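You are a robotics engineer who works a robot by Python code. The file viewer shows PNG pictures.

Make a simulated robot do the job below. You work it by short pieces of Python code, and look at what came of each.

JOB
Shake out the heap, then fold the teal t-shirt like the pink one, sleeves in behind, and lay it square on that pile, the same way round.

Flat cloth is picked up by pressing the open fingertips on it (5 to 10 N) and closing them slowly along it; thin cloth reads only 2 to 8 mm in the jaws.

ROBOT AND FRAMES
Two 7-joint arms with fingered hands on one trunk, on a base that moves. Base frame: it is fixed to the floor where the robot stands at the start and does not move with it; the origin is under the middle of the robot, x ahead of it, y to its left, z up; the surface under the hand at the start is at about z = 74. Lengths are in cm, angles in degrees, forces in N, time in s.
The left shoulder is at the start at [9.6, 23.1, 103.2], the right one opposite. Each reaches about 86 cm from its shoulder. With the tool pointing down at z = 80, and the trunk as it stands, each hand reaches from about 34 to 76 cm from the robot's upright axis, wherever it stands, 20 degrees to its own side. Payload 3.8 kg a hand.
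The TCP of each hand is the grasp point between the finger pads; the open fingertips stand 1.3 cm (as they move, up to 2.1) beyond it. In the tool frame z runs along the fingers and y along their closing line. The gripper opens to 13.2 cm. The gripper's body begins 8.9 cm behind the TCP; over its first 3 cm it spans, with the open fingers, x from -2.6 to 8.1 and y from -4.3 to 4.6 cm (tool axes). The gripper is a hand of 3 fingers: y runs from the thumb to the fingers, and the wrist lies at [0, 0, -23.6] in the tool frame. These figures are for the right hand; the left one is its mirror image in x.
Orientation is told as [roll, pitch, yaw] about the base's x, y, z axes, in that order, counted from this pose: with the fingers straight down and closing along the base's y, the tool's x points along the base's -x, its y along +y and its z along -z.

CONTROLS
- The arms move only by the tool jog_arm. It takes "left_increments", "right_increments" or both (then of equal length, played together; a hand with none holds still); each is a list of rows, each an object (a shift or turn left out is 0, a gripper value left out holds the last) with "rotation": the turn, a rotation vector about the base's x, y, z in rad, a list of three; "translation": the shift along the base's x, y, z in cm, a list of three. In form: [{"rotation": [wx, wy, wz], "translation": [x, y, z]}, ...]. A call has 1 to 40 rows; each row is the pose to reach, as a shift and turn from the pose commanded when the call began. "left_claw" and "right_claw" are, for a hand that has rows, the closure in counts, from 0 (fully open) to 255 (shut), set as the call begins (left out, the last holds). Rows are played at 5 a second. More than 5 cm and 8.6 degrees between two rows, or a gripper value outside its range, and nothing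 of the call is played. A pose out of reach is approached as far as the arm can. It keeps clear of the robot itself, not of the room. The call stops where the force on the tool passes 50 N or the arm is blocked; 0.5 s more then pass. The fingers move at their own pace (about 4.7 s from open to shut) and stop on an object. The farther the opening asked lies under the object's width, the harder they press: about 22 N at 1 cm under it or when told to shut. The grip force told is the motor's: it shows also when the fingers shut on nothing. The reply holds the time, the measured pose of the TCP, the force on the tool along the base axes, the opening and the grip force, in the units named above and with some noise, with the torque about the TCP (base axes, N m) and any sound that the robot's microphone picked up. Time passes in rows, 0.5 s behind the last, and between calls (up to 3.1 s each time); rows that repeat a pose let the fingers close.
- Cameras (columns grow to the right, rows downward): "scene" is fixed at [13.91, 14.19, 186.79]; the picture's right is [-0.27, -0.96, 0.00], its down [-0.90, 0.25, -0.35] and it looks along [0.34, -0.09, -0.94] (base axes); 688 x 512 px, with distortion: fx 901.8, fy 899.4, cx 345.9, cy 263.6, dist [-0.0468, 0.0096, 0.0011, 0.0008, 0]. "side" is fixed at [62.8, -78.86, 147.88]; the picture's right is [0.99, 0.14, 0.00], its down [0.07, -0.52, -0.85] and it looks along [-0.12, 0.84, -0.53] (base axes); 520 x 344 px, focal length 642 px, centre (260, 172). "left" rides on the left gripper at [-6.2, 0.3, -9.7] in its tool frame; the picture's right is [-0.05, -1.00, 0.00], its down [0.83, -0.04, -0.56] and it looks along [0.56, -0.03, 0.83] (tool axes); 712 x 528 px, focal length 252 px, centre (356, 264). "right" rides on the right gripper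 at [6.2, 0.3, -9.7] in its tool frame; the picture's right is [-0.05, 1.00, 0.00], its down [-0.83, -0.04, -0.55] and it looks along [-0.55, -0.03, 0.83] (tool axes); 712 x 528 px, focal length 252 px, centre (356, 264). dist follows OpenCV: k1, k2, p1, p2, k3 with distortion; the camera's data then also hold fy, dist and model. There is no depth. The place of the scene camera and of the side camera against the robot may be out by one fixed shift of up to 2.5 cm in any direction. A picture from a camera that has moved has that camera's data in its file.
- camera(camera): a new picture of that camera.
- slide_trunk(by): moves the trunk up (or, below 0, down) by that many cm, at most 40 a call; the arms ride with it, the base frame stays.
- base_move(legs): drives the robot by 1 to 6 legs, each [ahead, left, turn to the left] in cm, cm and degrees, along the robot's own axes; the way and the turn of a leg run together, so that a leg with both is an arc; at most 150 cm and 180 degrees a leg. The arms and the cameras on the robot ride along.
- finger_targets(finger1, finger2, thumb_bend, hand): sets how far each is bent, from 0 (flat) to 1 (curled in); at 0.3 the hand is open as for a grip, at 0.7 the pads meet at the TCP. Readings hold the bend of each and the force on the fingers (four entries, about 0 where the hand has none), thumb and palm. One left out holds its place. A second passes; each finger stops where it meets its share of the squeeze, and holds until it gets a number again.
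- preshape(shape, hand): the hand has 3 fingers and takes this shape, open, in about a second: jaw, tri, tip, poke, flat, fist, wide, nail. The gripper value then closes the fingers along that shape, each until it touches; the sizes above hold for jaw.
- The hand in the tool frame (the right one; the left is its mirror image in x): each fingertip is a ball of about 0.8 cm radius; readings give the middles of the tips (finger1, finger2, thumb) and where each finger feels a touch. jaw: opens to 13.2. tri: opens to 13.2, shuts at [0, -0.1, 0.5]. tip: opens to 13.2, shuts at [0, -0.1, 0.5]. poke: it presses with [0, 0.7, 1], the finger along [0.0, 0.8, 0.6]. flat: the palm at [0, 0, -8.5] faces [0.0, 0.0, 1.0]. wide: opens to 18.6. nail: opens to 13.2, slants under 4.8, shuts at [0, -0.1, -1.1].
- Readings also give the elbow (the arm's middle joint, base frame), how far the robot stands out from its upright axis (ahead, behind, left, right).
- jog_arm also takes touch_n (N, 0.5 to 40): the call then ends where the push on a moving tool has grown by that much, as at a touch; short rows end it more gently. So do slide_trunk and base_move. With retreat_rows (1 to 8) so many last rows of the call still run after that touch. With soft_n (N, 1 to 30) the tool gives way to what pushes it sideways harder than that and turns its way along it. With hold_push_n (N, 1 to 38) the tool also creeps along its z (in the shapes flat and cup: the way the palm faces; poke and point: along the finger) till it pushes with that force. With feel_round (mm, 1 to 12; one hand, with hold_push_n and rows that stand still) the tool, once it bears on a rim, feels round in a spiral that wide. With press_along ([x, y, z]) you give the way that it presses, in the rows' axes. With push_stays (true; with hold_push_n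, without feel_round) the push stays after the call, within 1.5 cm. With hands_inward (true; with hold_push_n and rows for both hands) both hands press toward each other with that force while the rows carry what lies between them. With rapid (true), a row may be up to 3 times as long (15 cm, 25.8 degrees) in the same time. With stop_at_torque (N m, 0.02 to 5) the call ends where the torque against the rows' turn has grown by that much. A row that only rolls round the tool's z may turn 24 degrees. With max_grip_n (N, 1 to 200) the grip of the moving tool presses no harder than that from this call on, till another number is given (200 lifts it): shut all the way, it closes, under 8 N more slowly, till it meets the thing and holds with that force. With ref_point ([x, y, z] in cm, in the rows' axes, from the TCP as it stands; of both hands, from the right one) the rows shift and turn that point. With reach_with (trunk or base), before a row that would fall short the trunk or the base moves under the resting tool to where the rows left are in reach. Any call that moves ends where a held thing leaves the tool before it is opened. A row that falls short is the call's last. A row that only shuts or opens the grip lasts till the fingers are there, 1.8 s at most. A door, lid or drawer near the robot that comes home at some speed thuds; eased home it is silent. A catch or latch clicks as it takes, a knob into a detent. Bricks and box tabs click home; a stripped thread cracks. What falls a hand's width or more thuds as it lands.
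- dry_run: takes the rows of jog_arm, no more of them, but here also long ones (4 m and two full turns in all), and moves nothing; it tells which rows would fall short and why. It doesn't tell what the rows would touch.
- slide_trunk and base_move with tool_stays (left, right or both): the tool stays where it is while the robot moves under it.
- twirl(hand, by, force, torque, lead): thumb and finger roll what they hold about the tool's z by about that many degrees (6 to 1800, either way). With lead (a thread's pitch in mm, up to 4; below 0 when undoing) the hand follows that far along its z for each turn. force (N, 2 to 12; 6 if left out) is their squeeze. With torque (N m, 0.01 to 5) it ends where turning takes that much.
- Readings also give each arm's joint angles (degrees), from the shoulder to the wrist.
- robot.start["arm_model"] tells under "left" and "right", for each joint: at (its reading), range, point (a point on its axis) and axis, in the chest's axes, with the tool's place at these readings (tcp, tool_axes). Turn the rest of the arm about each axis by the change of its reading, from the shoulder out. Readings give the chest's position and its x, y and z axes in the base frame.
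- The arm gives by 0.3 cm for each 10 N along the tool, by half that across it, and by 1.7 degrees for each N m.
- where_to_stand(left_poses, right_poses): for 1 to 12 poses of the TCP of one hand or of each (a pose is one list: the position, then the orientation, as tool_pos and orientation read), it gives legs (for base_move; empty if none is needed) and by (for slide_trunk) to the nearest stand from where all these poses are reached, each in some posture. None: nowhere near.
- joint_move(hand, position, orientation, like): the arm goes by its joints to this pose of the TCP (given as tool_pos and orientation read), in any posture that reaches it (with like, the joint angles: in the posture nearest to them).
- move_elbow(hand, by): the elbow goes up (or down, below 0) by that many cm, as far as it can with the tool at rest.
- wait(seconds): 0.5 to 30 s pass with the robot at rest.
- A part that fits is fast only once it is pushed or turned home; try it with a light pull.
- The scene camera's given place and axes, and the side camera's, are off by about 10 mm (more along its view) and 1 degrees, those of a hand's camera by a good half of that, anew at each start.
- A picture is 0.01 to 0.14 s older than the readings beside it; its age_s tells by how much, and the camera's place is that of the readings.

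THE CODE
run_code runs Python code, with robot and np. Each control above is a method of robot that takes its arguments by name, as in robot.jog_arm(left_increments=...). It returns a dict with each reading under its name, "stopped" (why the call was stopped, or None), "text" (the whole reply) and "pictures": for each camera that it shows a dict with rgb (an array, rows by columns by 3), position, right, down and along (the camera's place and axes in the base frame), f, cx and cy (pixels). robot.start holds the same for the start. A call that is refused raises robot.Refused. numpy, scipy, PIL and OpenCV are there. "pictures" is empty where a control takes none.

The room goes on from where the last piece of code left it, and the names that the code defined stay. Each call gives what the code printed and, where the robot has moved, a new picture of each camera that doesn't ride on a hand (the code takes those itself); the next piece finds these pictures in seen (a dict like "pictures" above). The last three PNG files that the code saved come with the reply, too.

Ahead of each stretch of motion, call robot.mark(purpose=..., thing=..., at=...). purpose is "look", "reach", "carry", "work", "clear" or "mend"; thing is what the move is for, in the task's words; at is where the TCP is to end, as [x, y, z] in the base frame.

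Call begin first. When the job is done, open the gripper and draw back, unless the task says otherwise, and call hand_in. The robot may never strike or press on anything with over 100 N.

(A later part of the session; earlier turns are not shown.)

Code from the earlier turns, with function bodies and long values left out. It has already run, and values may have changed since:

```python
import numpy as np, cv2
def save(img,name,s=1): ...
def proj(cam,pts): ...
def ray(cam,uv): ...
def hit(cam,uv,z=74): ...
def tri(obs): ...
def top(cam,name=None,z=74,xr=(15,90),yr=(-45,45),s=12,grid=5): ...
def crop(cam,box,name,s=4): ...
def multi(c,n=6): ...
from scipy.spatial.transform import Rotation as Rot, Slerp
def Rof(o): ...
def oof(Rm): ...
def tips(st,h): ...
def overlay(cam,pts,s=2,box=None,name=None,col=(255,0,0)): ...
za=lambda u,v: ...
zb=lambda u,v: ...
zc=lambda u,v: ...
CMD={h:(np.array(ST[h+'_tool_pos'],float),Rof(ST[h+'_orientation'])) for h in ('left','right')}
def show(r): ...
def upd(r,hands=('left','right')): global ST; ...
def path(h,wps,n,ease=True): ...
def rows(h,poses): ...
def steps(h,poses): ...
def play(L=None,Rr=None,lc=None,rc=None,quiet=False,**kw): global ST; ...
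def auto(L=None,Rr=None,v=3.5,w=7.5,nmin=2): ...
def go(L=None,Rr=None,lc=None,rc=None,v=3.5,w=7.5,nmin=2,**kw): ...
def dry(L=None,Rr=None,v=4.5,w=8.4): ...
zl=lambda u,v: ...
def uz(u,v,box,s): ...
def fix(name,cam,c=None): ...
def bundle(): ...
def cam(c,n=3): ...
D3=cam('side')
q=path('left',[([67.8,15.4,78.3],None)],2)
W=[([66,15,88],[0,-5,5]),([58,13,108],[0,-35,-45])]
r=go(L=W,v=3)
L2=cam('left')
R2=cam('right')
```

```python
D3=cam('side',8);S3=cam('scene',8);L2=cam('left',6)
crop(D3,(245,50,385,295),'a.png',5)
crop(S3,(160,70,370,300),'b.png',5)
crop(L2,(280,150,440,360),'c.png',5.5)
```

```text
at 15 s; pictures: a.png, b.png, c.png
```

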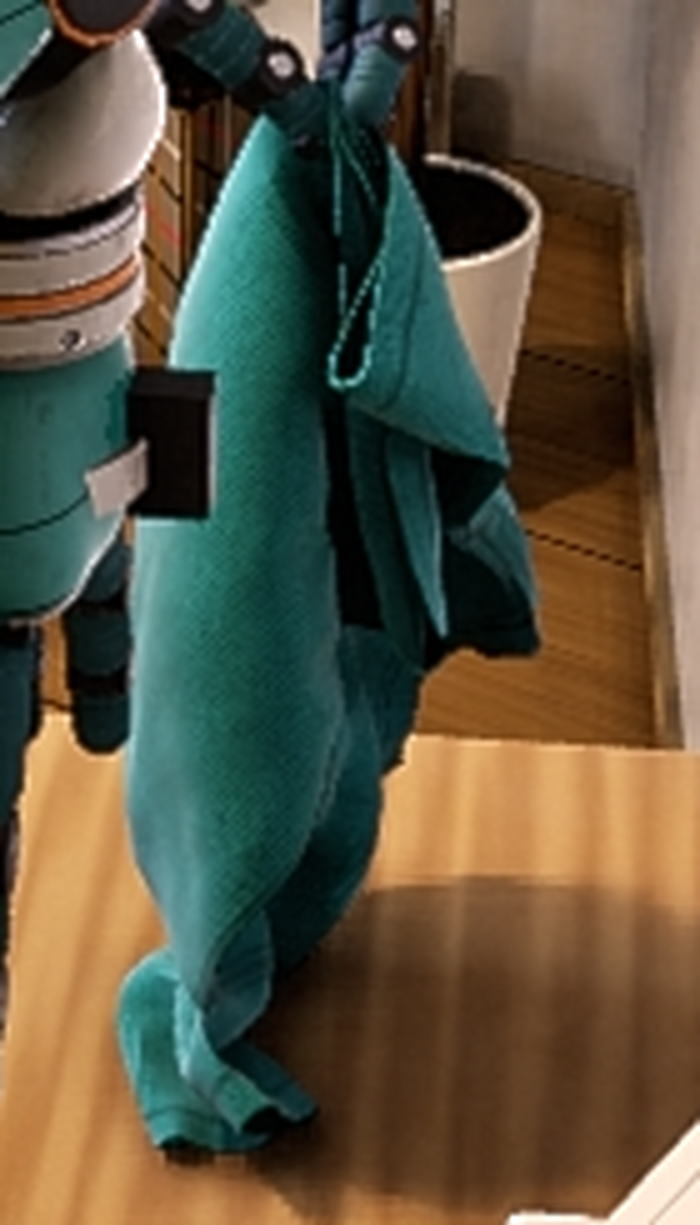

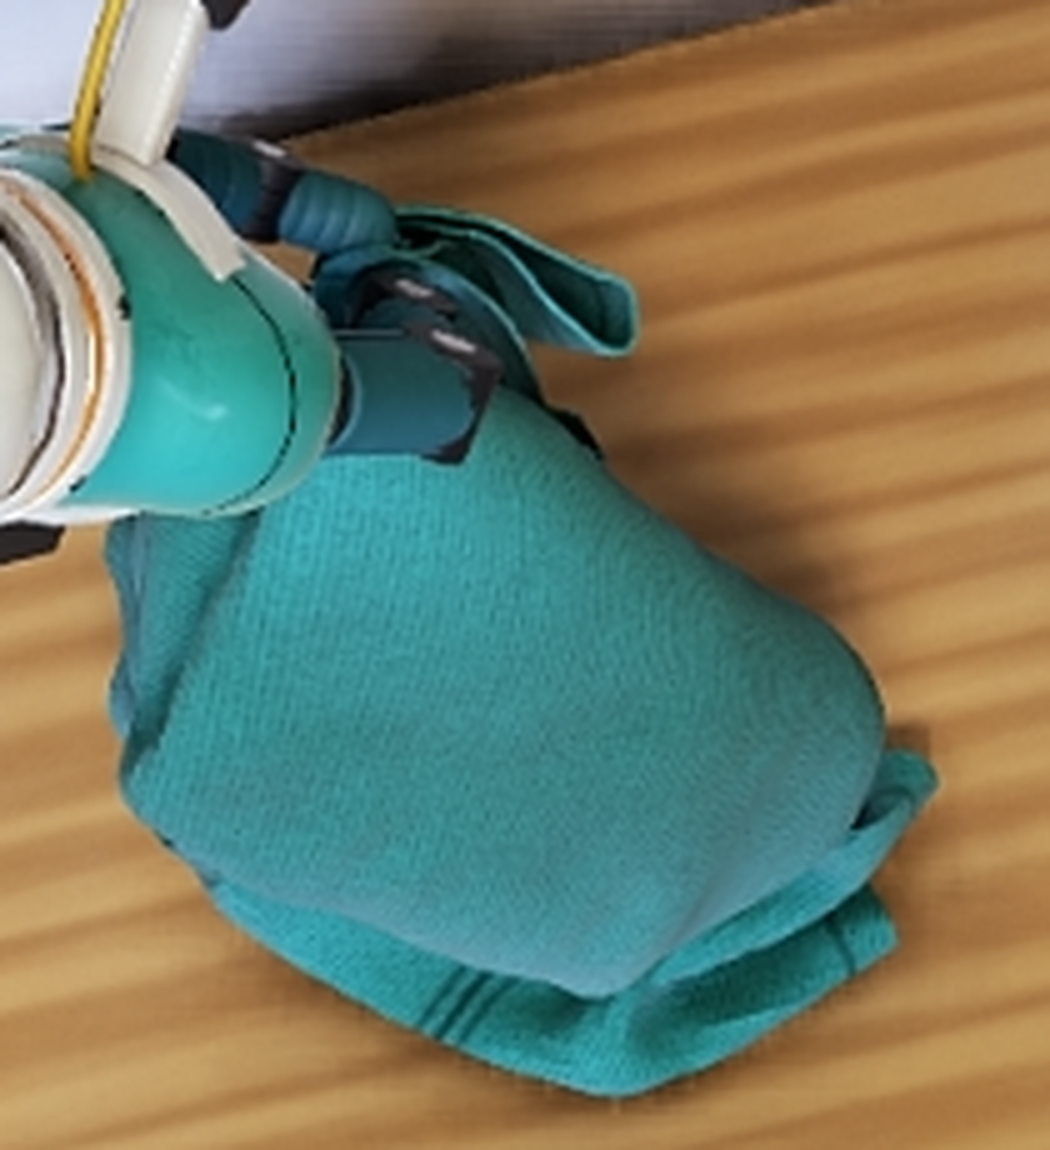

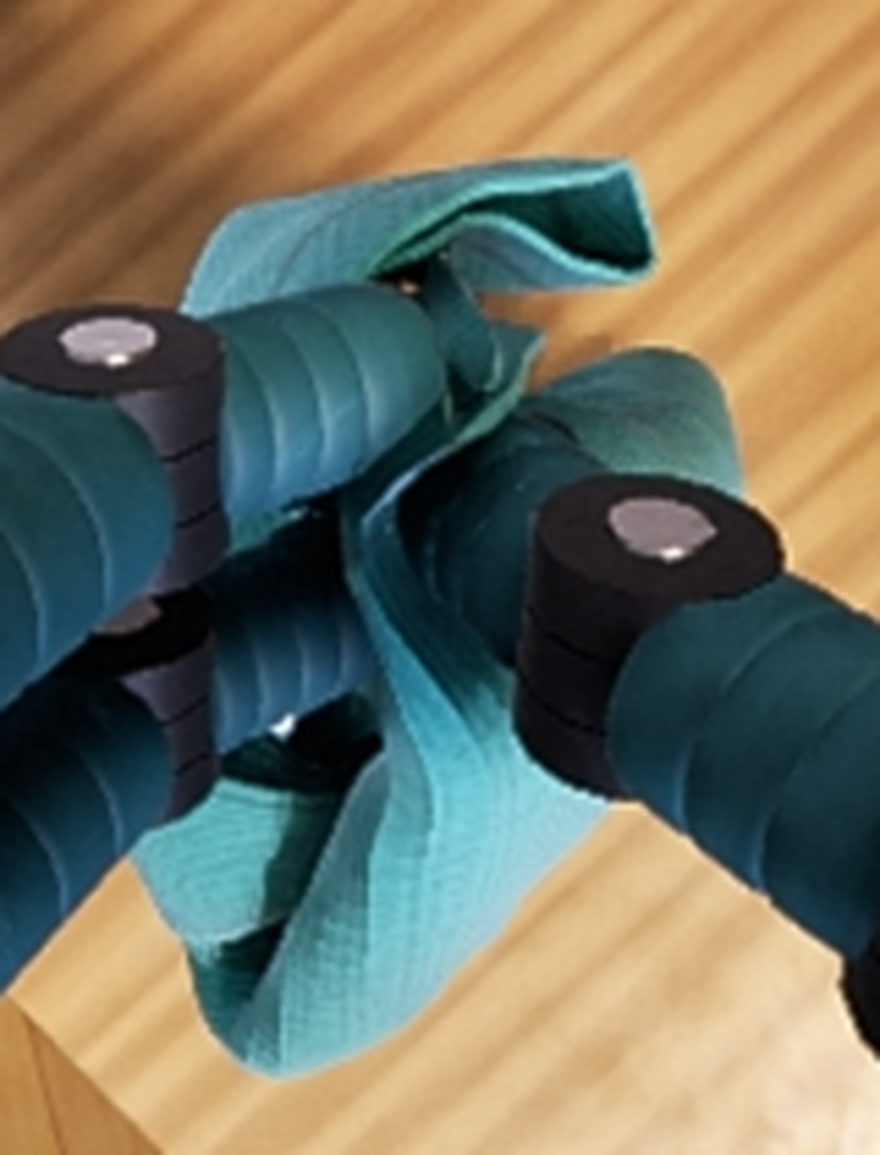

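```python
WL=[([55,12,128],[0,-45,-60])];WR=[([46,-11,103],[0,-55,70])]
d=dry(L=WL,Rr=WR)
robot.mark(purpose='work',thing='shake out the teal t-shirt',at=[55,12,128])
r=go(L=WL,Rr=WR,rc=110,quiet=True)
p,Rm=CMD['left']
sh=[(p+np.array(o,float),Rm) for o in [(0,0,6),(0,0,-4),(0,0,6),(0,0,-4),(0,0,4),(0,0,0),(0,0,0),(0,0,0)]]
r=play(L=sh,rapid=True)
D3=cam('side',4);R2=cam('right');L2=cam('left')
crop(D3,(200,0,400,295),'a.png',4)
save(R2['rgb'][::-1,::-1],'b.png',2);crop(L2,(230,100,480,400),'c.png',3)
```

```text
every row is in reach
left fingertips at the last pose, as now bent (base frame): [[56.2, 11.2, 128.4], [55.5, 12.7, 126.7], [54.6, 11.4, 127.7]]
right fingertips at the last pose, as now bent (base frame): [[39.0, -8.7, 101.7], [39.4, -7.4, 103.7], [53.2, -13.3, 102.8]]
t=21.7 stopped=None
 left pos [55.02, 12.07, 127.97] ori [-0.2, -44.8, -59.7] F [-0.1, -0.1, -0.5] w 0.0 gf 22.0
    j [155.3, 66.1, -63.8, 64.0, -59.9, 93.7, -99.4] ff [0.1, 0.0, 0.0, 0.0, 0.0, 0.1]
 right pos [46.0, -10.97, 102.97] ori [0.0, -55.2, 70.0] F [-0.4, 0.2, -0.7] w 7.48 gf 0.3
    j [133.4, 101.3, -79.0, 126.9, -48.7, 42.8, 69.6] ff [0.0, 0.0, 0.0, 0.0, 0.0, 0.0]
 chest [5.29, 0.02, 101.55] base [-0.21, 0.04, -0.0]
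at 22 s; pictures: scene, side, a.png, b.png, c.png
```

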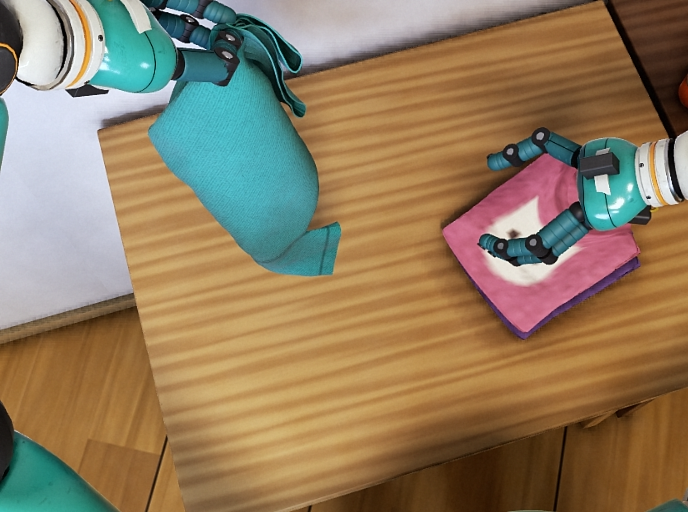

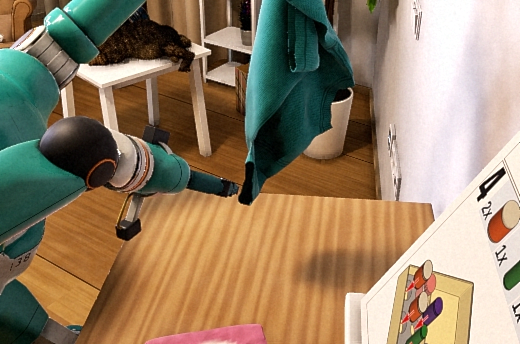

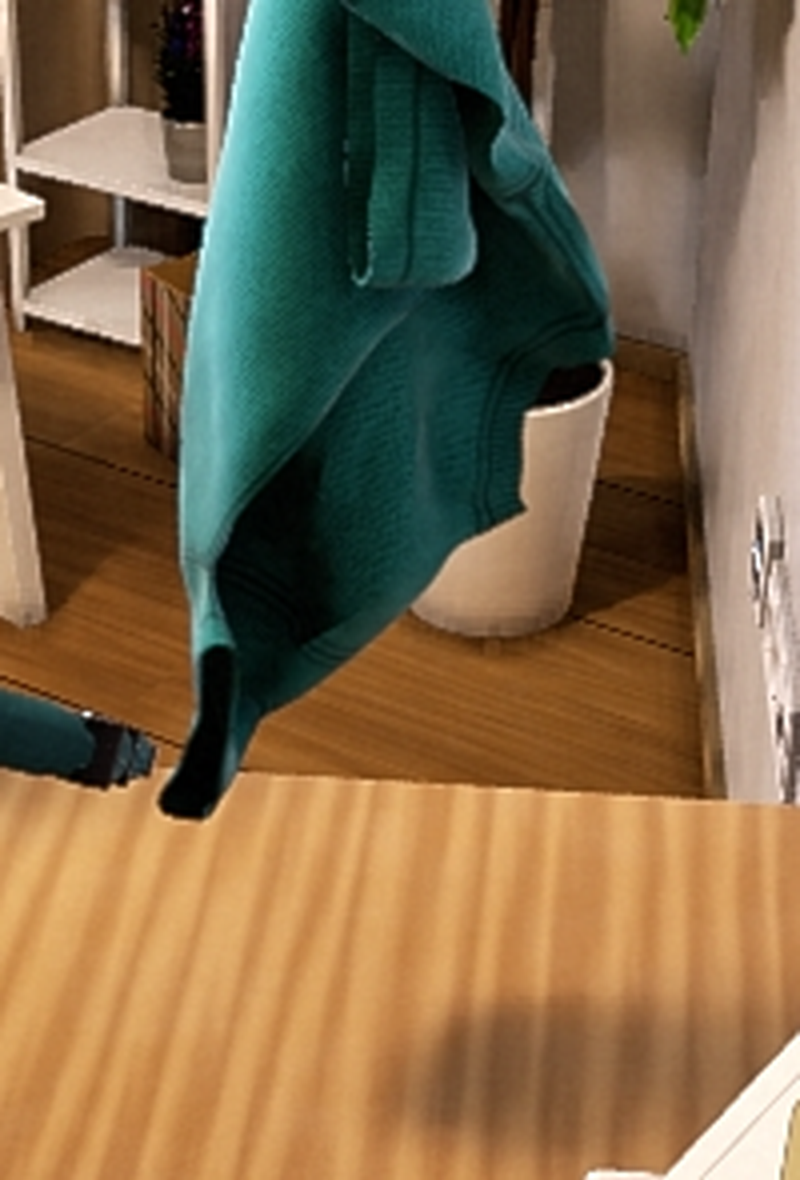

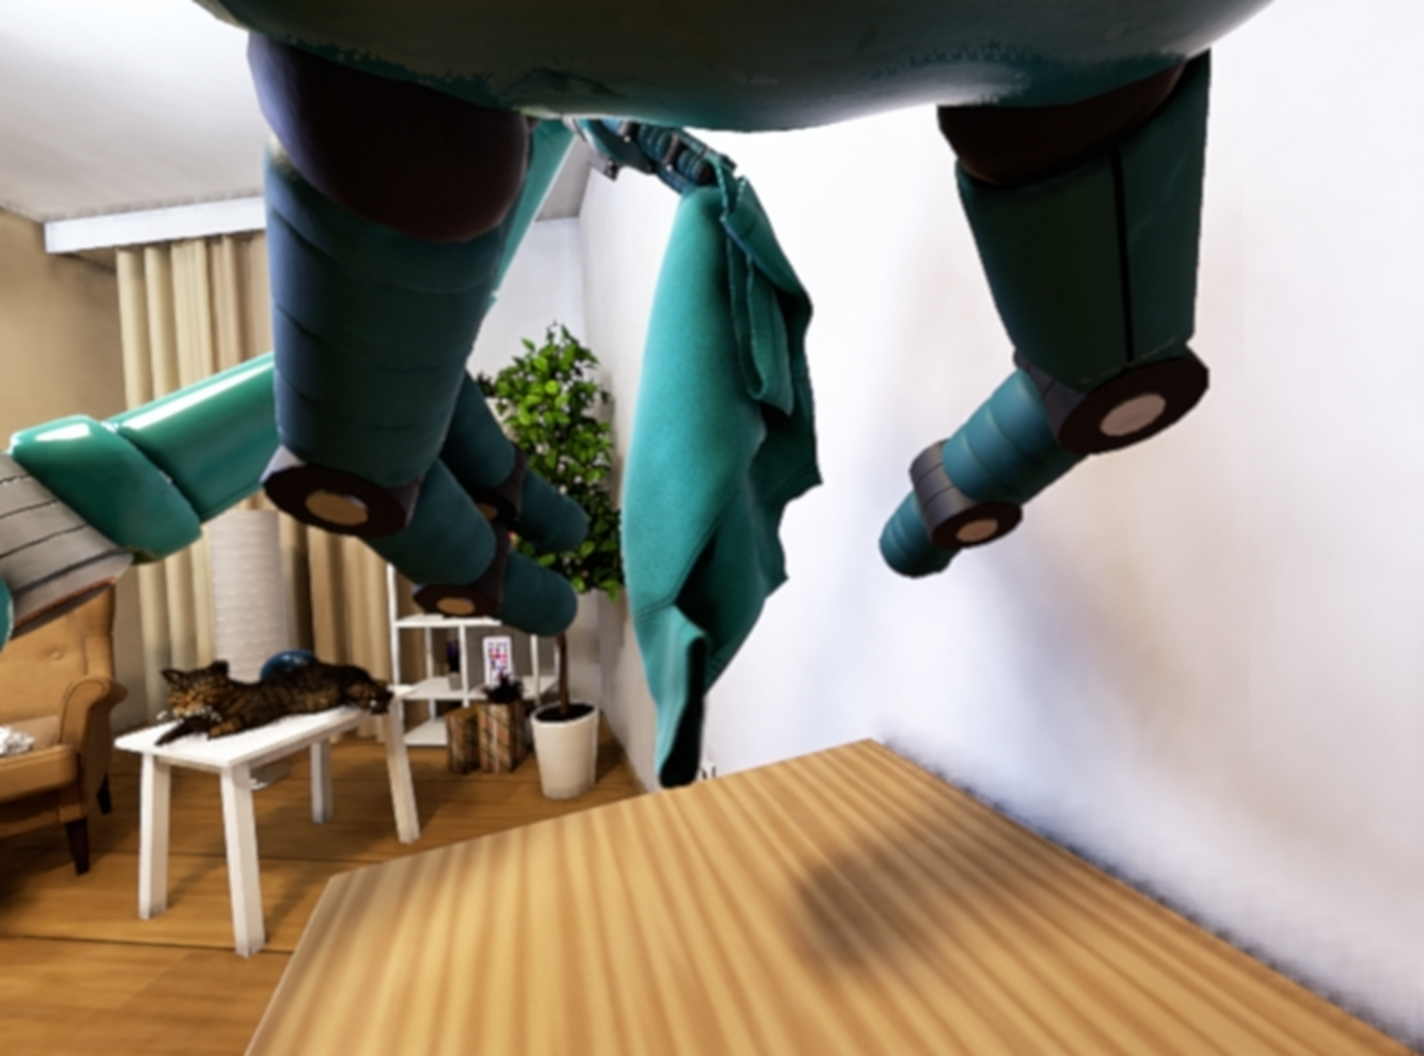

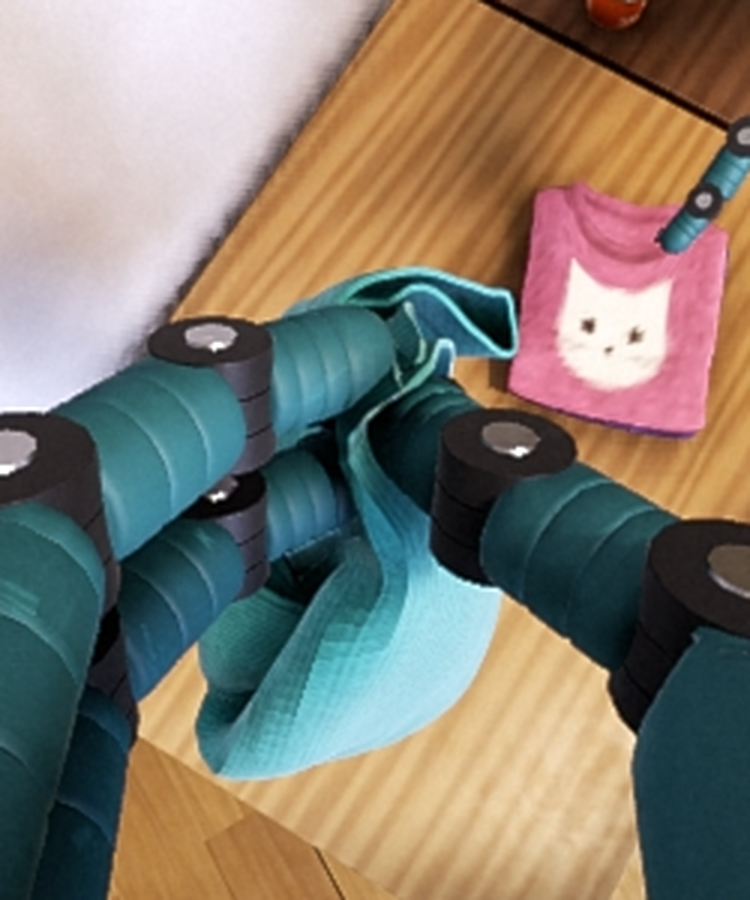

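```python
D3=cam('side',8);R2=cam('right',8);S3=cam('scene',6)
fl=R2['rgb'][::-1,::-1]
def gam(im,g=0.65): return (255*(im/255.)**g).astype(np.uint8)
save(gam(fl[70:410,290:430]),'a.png',3.6)
save(gam(D3['rgb'][0:220,225:375]),'b.png',5.5)
save(gam(S3['rgb'][0:290,130:360]),'c.png',4)
zs=lambda u,v:uz(u,v,(200,0),4)
zr=lambda u,v:(711-uz(u,v,(0,0),2)[0],527-uz(u,v,(0,0),2)[1])
for n,a,b in [('tip',(190,815),(680,785)),('cuff top',(218,648),(698,632)),('collar1',(525,510),(787,578)),('collar2',(610,355),(820,482)),('armpit',(205,560),(650,610)),('hemloop',(362,285),(760,400))]:
    print(n,tri([(D3,zs(*a)),(R2,zr(*b))]))
print(tri([(D3,zs(190,815)),(S3,(333,274))]),tri([(D3,zs(218,648)),(S3,(340,224))]),tri([(D3,zs(362,285)),(S3,(301,113))]))
```

```text
tip (array([49.47518665,  5.82620953, 87.75913366]), [0.09197202617227658, 0.0919720261722815])
cuff top (array([50.74845738,  4.67474906, 96.71777395]), [0.30647833164127, 0.30647833164125843])
collar1 (array([62.04152276, 14.50176095, 98.01326935]), [0.00945706856851376, 0.009457068568506472])
collar2 (array([ 64.88079706,  13.29868209, 105.7592969 ]), [0.1330312934730924, 0.13303129347306272])
armpit (array([49.38091149, 10.23723083, 97.27753631]), [0.2295119278251943, 0.22951192782519067])
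hemloop (array([ 55.99386362,   6.66266753, 110.78581595]), [0.09207808638773138, 0.09207808638770328])
(array([48.88207999,  5.81860308, 87.31287118]), [0.6390756471921579, 0.6390756471921625]) (array([50.67924907,  4.29310857, 96.4929247 ]), [0.2951477671546761, 0.2951477671546803]) (array([ 56.13632195,   6.38219514, 111.09514546]), [0.2062094036035875, 0.20620940360360276])
at 24 s; pictures: a.png, b.png, c.png
```

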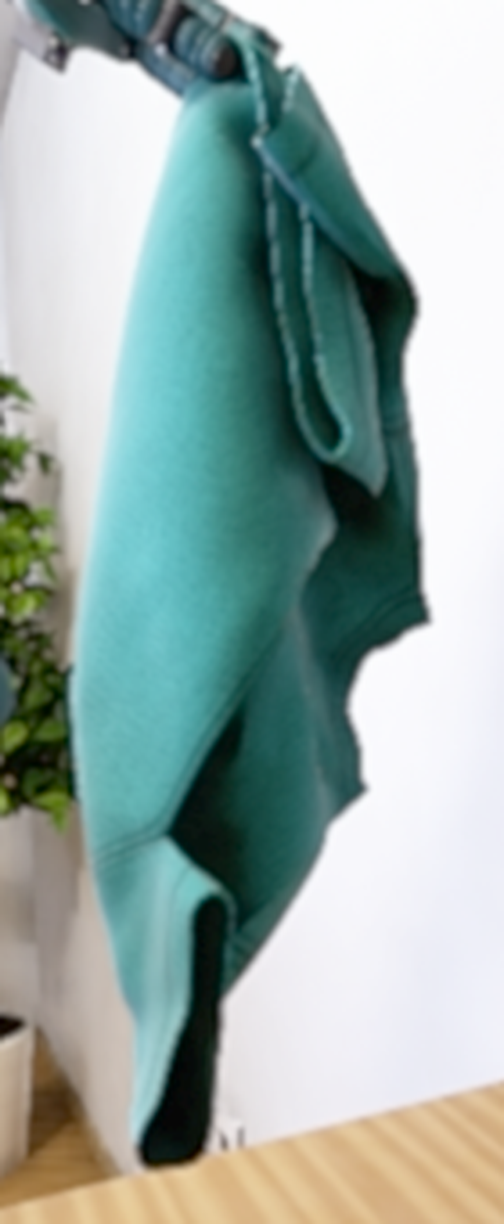

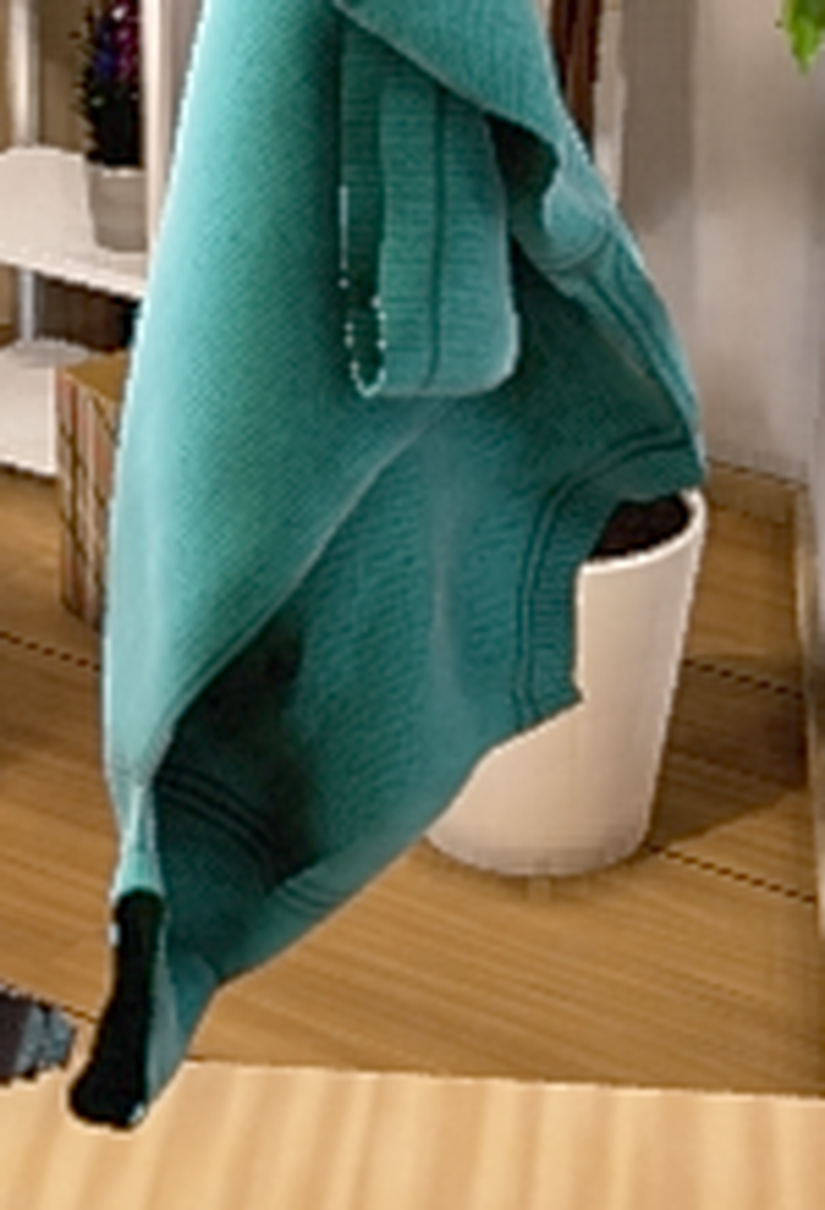

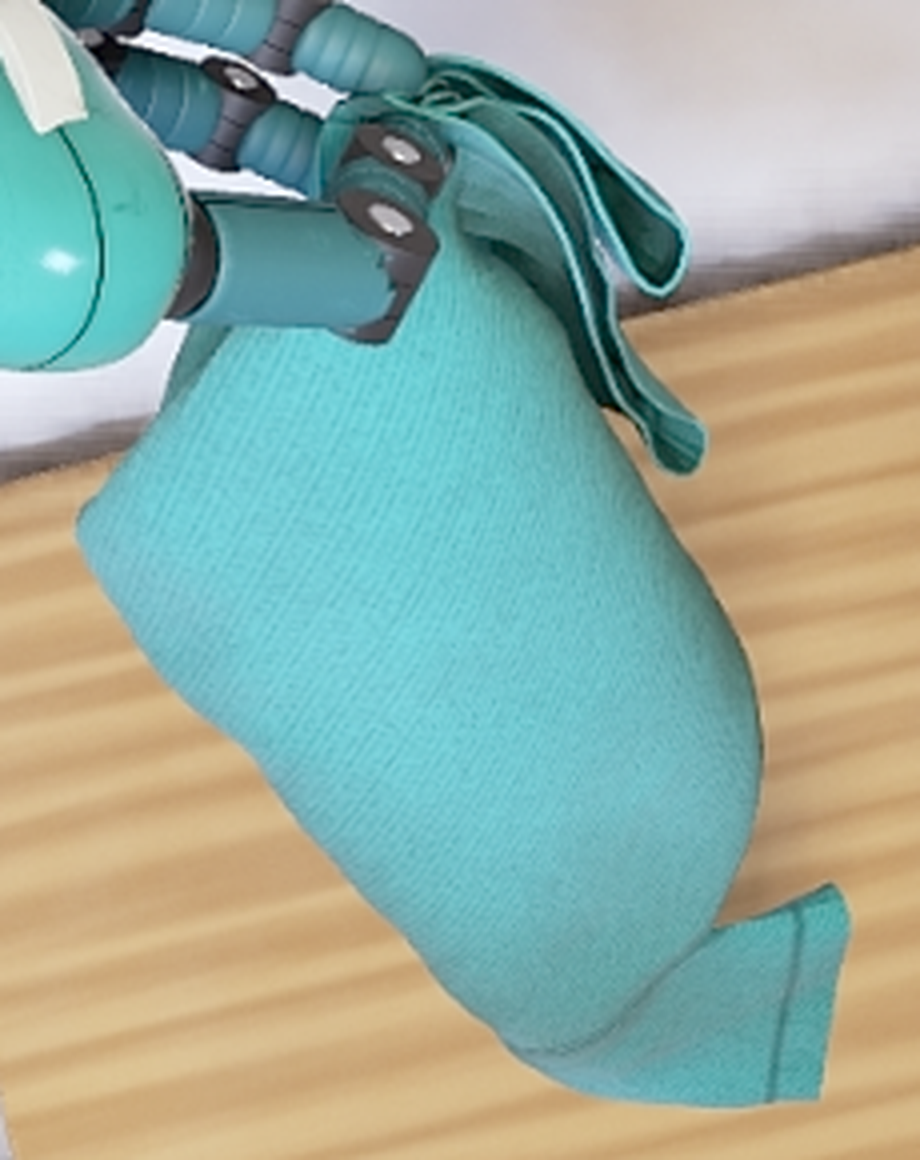

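```python
zs=lambda u,v:uz(u,v,(225,0),5.5)
def toR(p):
    u,v=proj(R2,p); return np.array([((711-u)-290+.5)*3.6,((527-v)-70+.5)*3.6])
def toS(p):
    u,v=proj(S3,p); return np.array([(u-130+.5)*4,(v+.5)*4])
im=cv2.resize(gam(np.ascontiguousarray(fl[70:410,290:430])),None,fx=3.6,fy=3.6,interpolation=cv2.INTER_CUBIC)
im2=cv2.resize(gam(S3['rgb'][0:290,130:360]),None,fx=4,fy=4,interpolation=cv2.INTER_CUBIC)
for k,a in enumerate([(165,1085),(215,985),(330,905),(440,810),(490,750),(130,775)]):
    d=ray(D3,zs(*a))
    for y in range(4,20,2):
        p=D3['position']+d*(y-D3['position'][1])/d[1]
        for I,f in ((im,toR),(im2,toS)):
            c=tuple(int(x) for x in f(p)); cv2.circle(I,c,2,(255,0,0),-1)
            if y in(4,18): cv2.putText(I,'%d:%d'%(k,y),c,0,.45,(255,0,0),1)
        if y in (8,12,16): print(k,p.round(1))
save(im[600:],'a.png',2);save(im2[750:,350:],'b.png',2)
```

```text
0 [50.4  8.  87.5]
0 [49.7 12.  84.8]
0 [49.1 16.  82. ]
1 [51.9  8.  91.3]
1 [51.3 12.  88.6]
1 [50.8 16.  86. ]
2 [55.3  8.  94.3]
2 [54.8 12.  91.8]
2 [54.4 16.  89.4]
3 [58.3  8.  97.7]
3 [58.1 12.  95.4]
3 [57.8 16.  93.1]
4 [59.7  8.  99.8]
4 [59.5 12.  97.5]
4 [59.2 16.  95.3]
5 [49.5  8.  98.2]
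5 [48.8 12.  95.9]
5 [48.1 16.  93.6]
at 24 s; pictures: a.png, b.png
```

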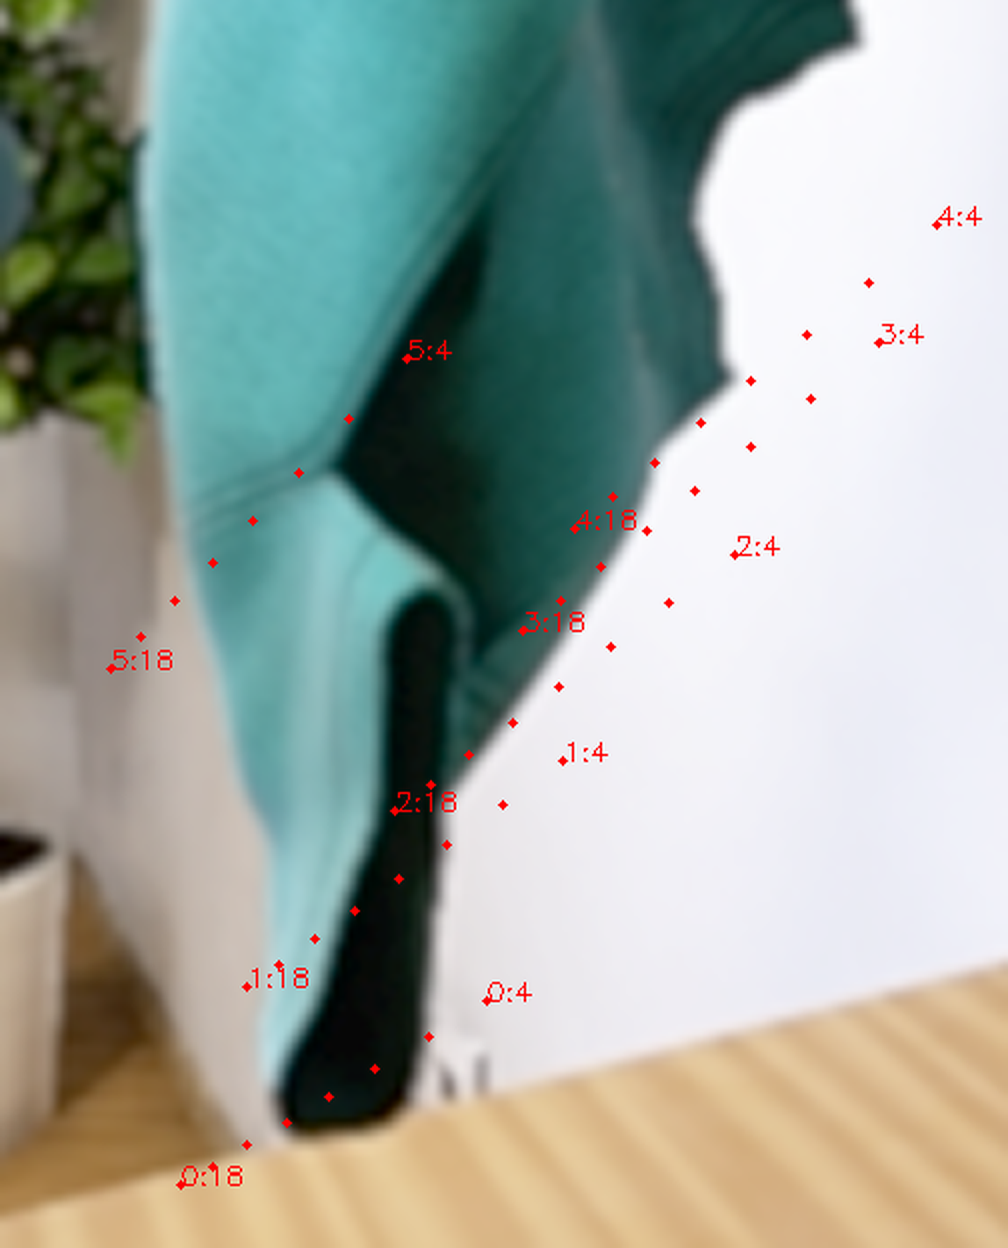

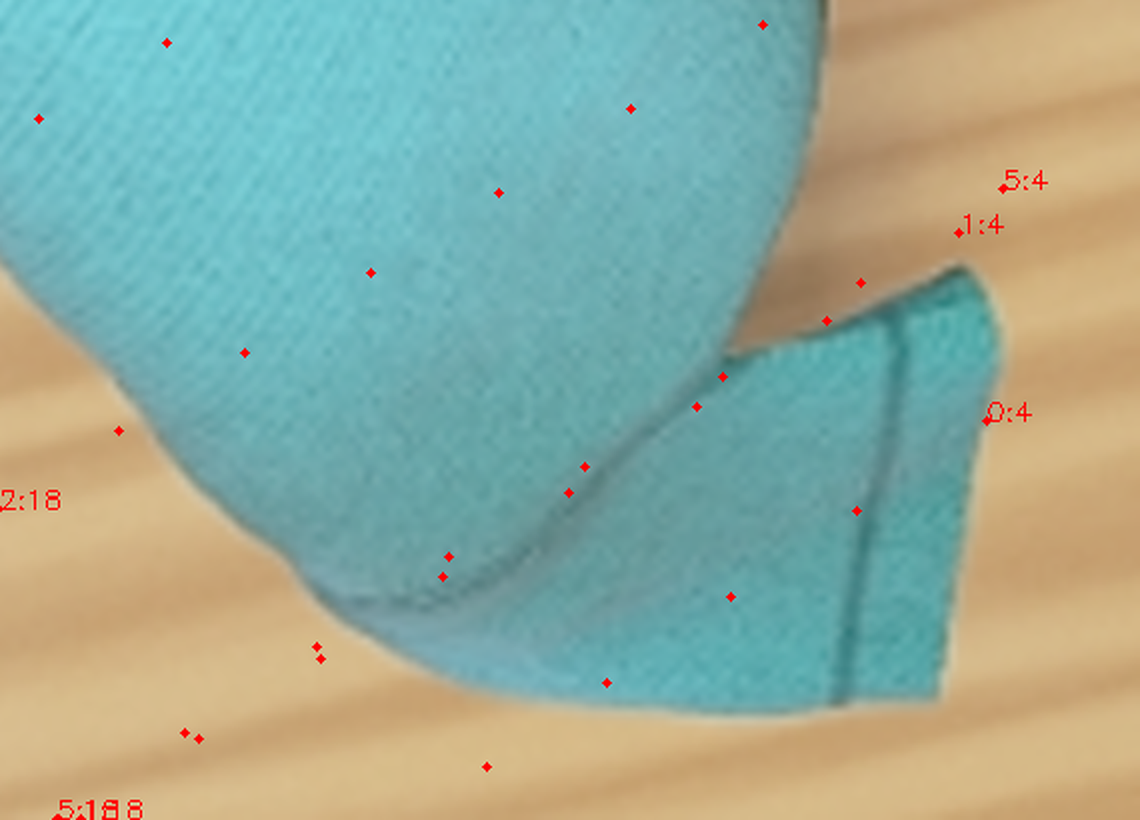

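```python
WR=[([49.7,0,93.3],[0,-68,84]),([50.3,10,90.4],[0,-70,86])]
dry(Rr=WR)
robot.mark(purpose='reach',thing='low sleeve of the teal t-shirt, by the shoulder',at=[50.3,10,90.4])
r=go(Rr=WR,rc=155,v=3)
D3=cam('side',3);R2=cam('right')
save(gam(D3['rgb'][60:260,170:375]),'b.png',4.5)
save(R2['rgb'][::-1,::-1],'a.png',1.5)
```

```text
every row is in reach
right fingertips at the last pose, as now bent (base frame): [[45.8, 10.4, 89.1], [45.9, 11.2, 91.3], [55.0, 10.1, 90.3]]
t=26.6 stopped=None
 left pos [54.99, 12.02, 127.98] ori [-0.1, -44.8, -59.7] F [0.1, 0.1, -0.7] w 0.0 gf 21.9
    j [155.3, 66.1, -63.7, 64.1, -59.9, 93.7, -99.3] ff [0.0, 0.0, 0.0, 0.0, 0.0, 0.0]
 right pos [50.37, 10.09, 90.38] ori [-0.4, -69.9, 86.3] F [0.2, -0.3, -0.6] w 5.14 gf 0.0
    j [115.1, 61.0, -84.0, 109.8, -40.3, 14.5, 38.1] ff [0.0, 0.0, 0.0, 0.0, 0.0, 0.1]
 chest [5.29, -0.0, 101.57] base [-0.21, 0.04, -0.0]
at 27 s; pictures: scene, side, b.png, a.png
```

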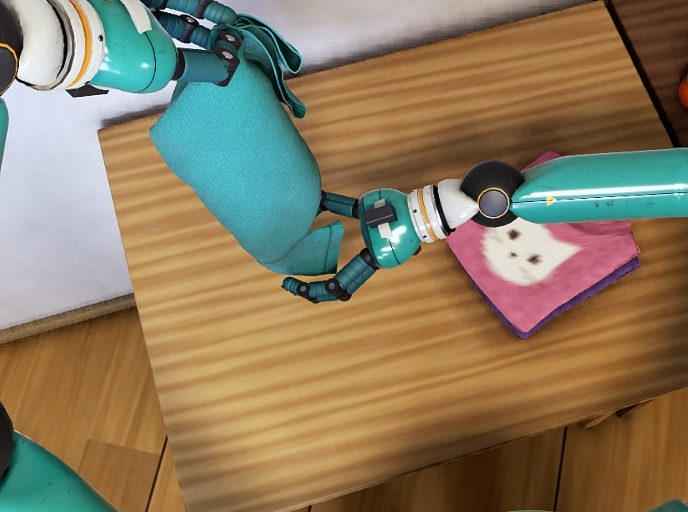

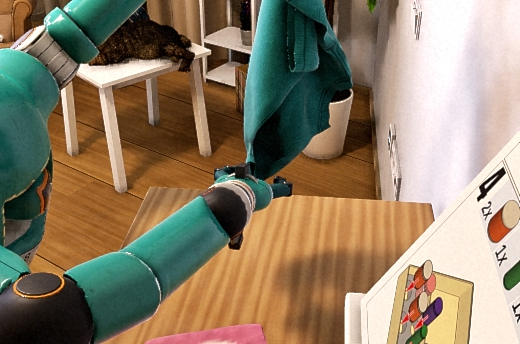

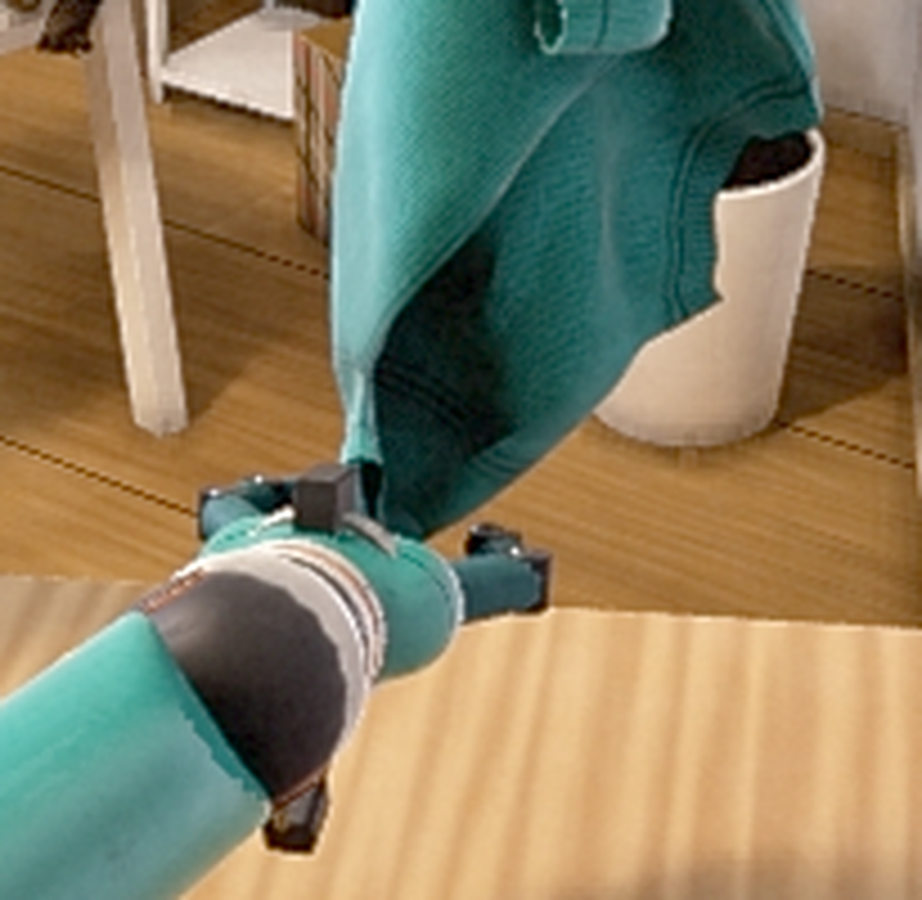

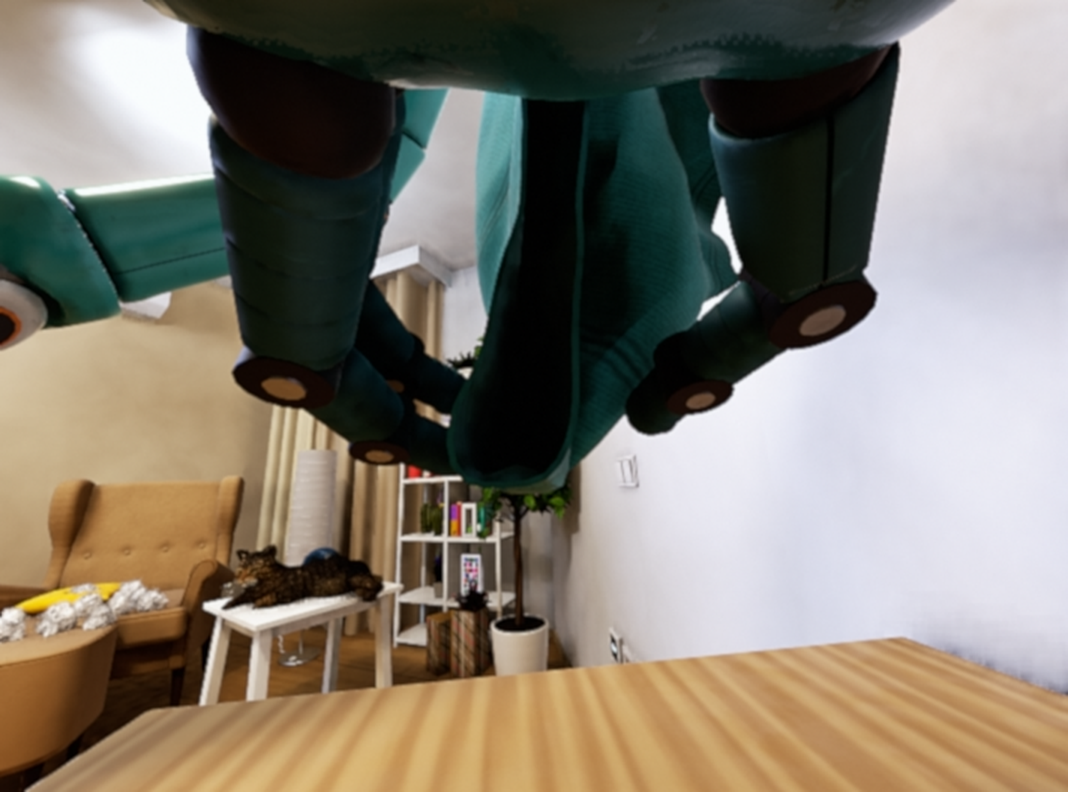

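```python
def mir(Rm): return np.diag([1,-1,1.])@Rm@np.diag([-1,1,1.])
def rollz(Rm,a): return Rm@Rot.from_euler('z',a,degrees=True).as_matrix()
q=[(np.array([50.3,10,90.6]),CMD['right'][1])]
r=play(Rr=q*8,rc=255,quiet=True)
Ra=CMD['right'][1]
WR=[([51,-3,99],rollz(Rof([0,-65,80]),-60)),([52,-6,113],rollz(Rof([0,-58,75]),-125)),([53,2,128],mir(Rof([0,-50,-70])))]
WL=[([54,20,121],[0,-48,-63]),([53,26,110],[0,-52,-66]),([52,24,102],[0,-55,-70])]
a,b=auto(WL,WR)
print(len(a),[round(float(np.linalg.norm(x[0]-y[0])),1) for x,y in zip(a,b)])
print(robot.dry_run(left_increments=rows('left',a),right_increments=rows('right',b))['text'][:400])
R2=cam('right');save(gam(R2['rgb'][::-1,::-1]),'a.png',1.2);print(r['right_gripper_width'],r['right_fingertips'])
```

```text
29 [37.1, 36.4, 35.7, 35.1, 34.5, 34.0, 33.6, 33.1, 32.7, 32.3, 31.7, 31.2, 30.9, 30.8, 30.8, 30.9, 31.2, 31.5, 31.9, 32.2, 32.2, 32.2, 32.2, 32.2, 32.4, 32.7, 33.0, 33.5, 34.1]
every row is in reach
left fingertips at the last pose, as now bent (base frame): [[53.0, 23.1, 102.6], [52.7, 24.4, 100.6], [51.5, 23.4, 101.7]]
right fingertips at the last pose, as now bent (base frame): [[53.9, 3.1, 128.5], [53.4, 1.6, 126.6], [52.2, 2.8, 127.6]]
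0.0 [[1.18, 0.51, 0.64], [-1.23, 0.51, 0.61], [0.03, -1.0, 0.49]]
at 29 s; pictures: scene, side, a.png
```

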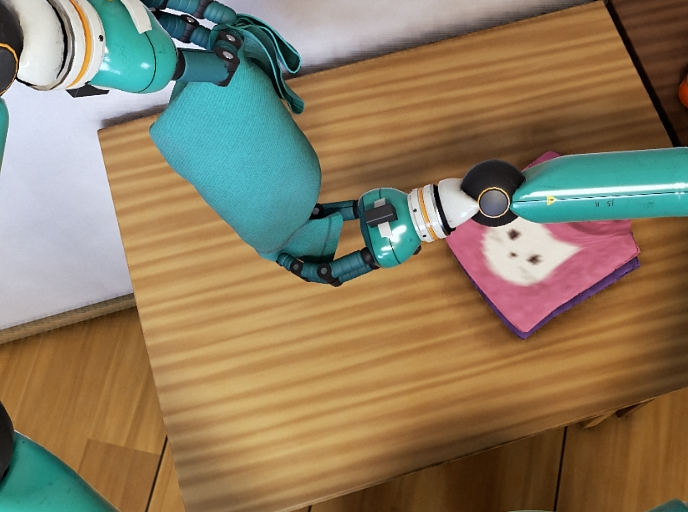

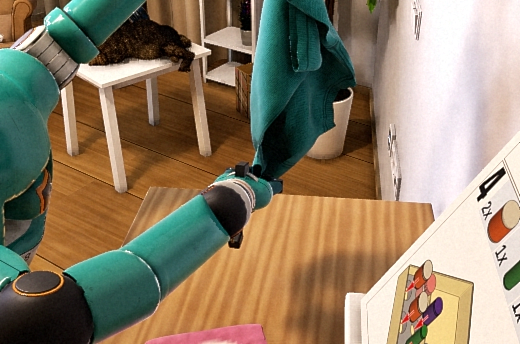

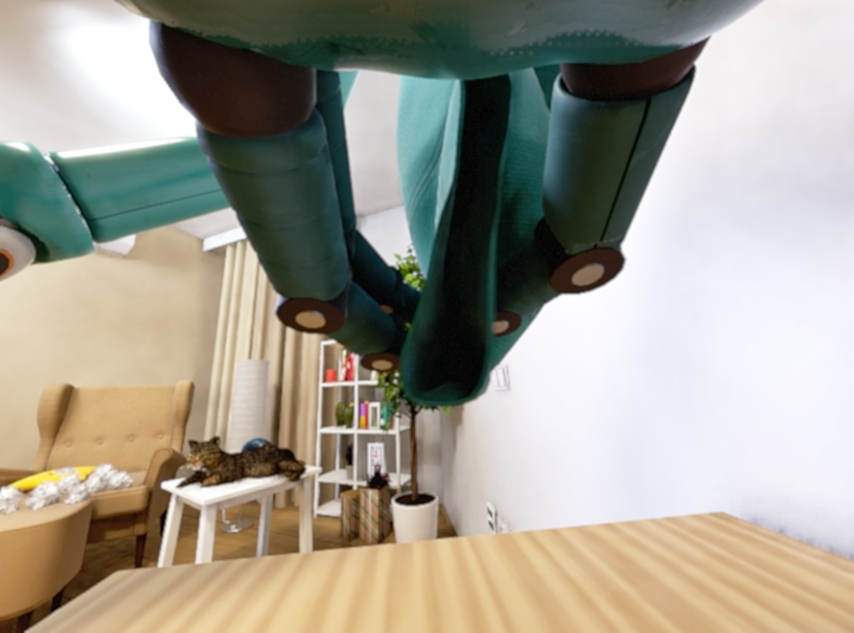

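```python
WL=[([54,20,121],[0,-48,-63]),([53,26,110],[0,-54,-66]),([52,21,99],[0,-60,-72])]
robot.mark(purpose='work',thing='hang the teal t-shirt from its sleeve',at=[53,2,128])
r=go(L=WL,Rr=WR)
D3=cam('side',3);L2=cam('left')
save(gam(D3['rgb'][0:260,170:375]),'b.png',4)
save(L2['rgb'],'a.png',1.5)
```

```text
t=35.1 stopped=None
 left pos [52.01, 20.99, 99.02] ori [0.0, -59.6, -71.7] F [0.1, -0.1, 0.3] w 0.0 gf 21.6
    j [102.0, 105.1, -62.2, 109.7, -28.1, 49.4, -147.5] ff [0.1, 0.0, 0.1, 0.0, 0.0, 0.0]
 right pos [53.05, 2.01, 127.93] ori [0.1, 49.9, -110.1] F [0.0, 0.1, -1.5] w 0.0 gf 22.4
    j [148.8, 51.3, -49.7, 66.2, -67.1, 87.4, -94.0] ff [0.0, 0.0, 0.0, 0.0, 0.1, 0.0]
 chest [5.28, -0.01, 101.57] base [-0.21, 0.04, -0.0]
at 35 s; pictures: scene, side, b.png, a.png
```

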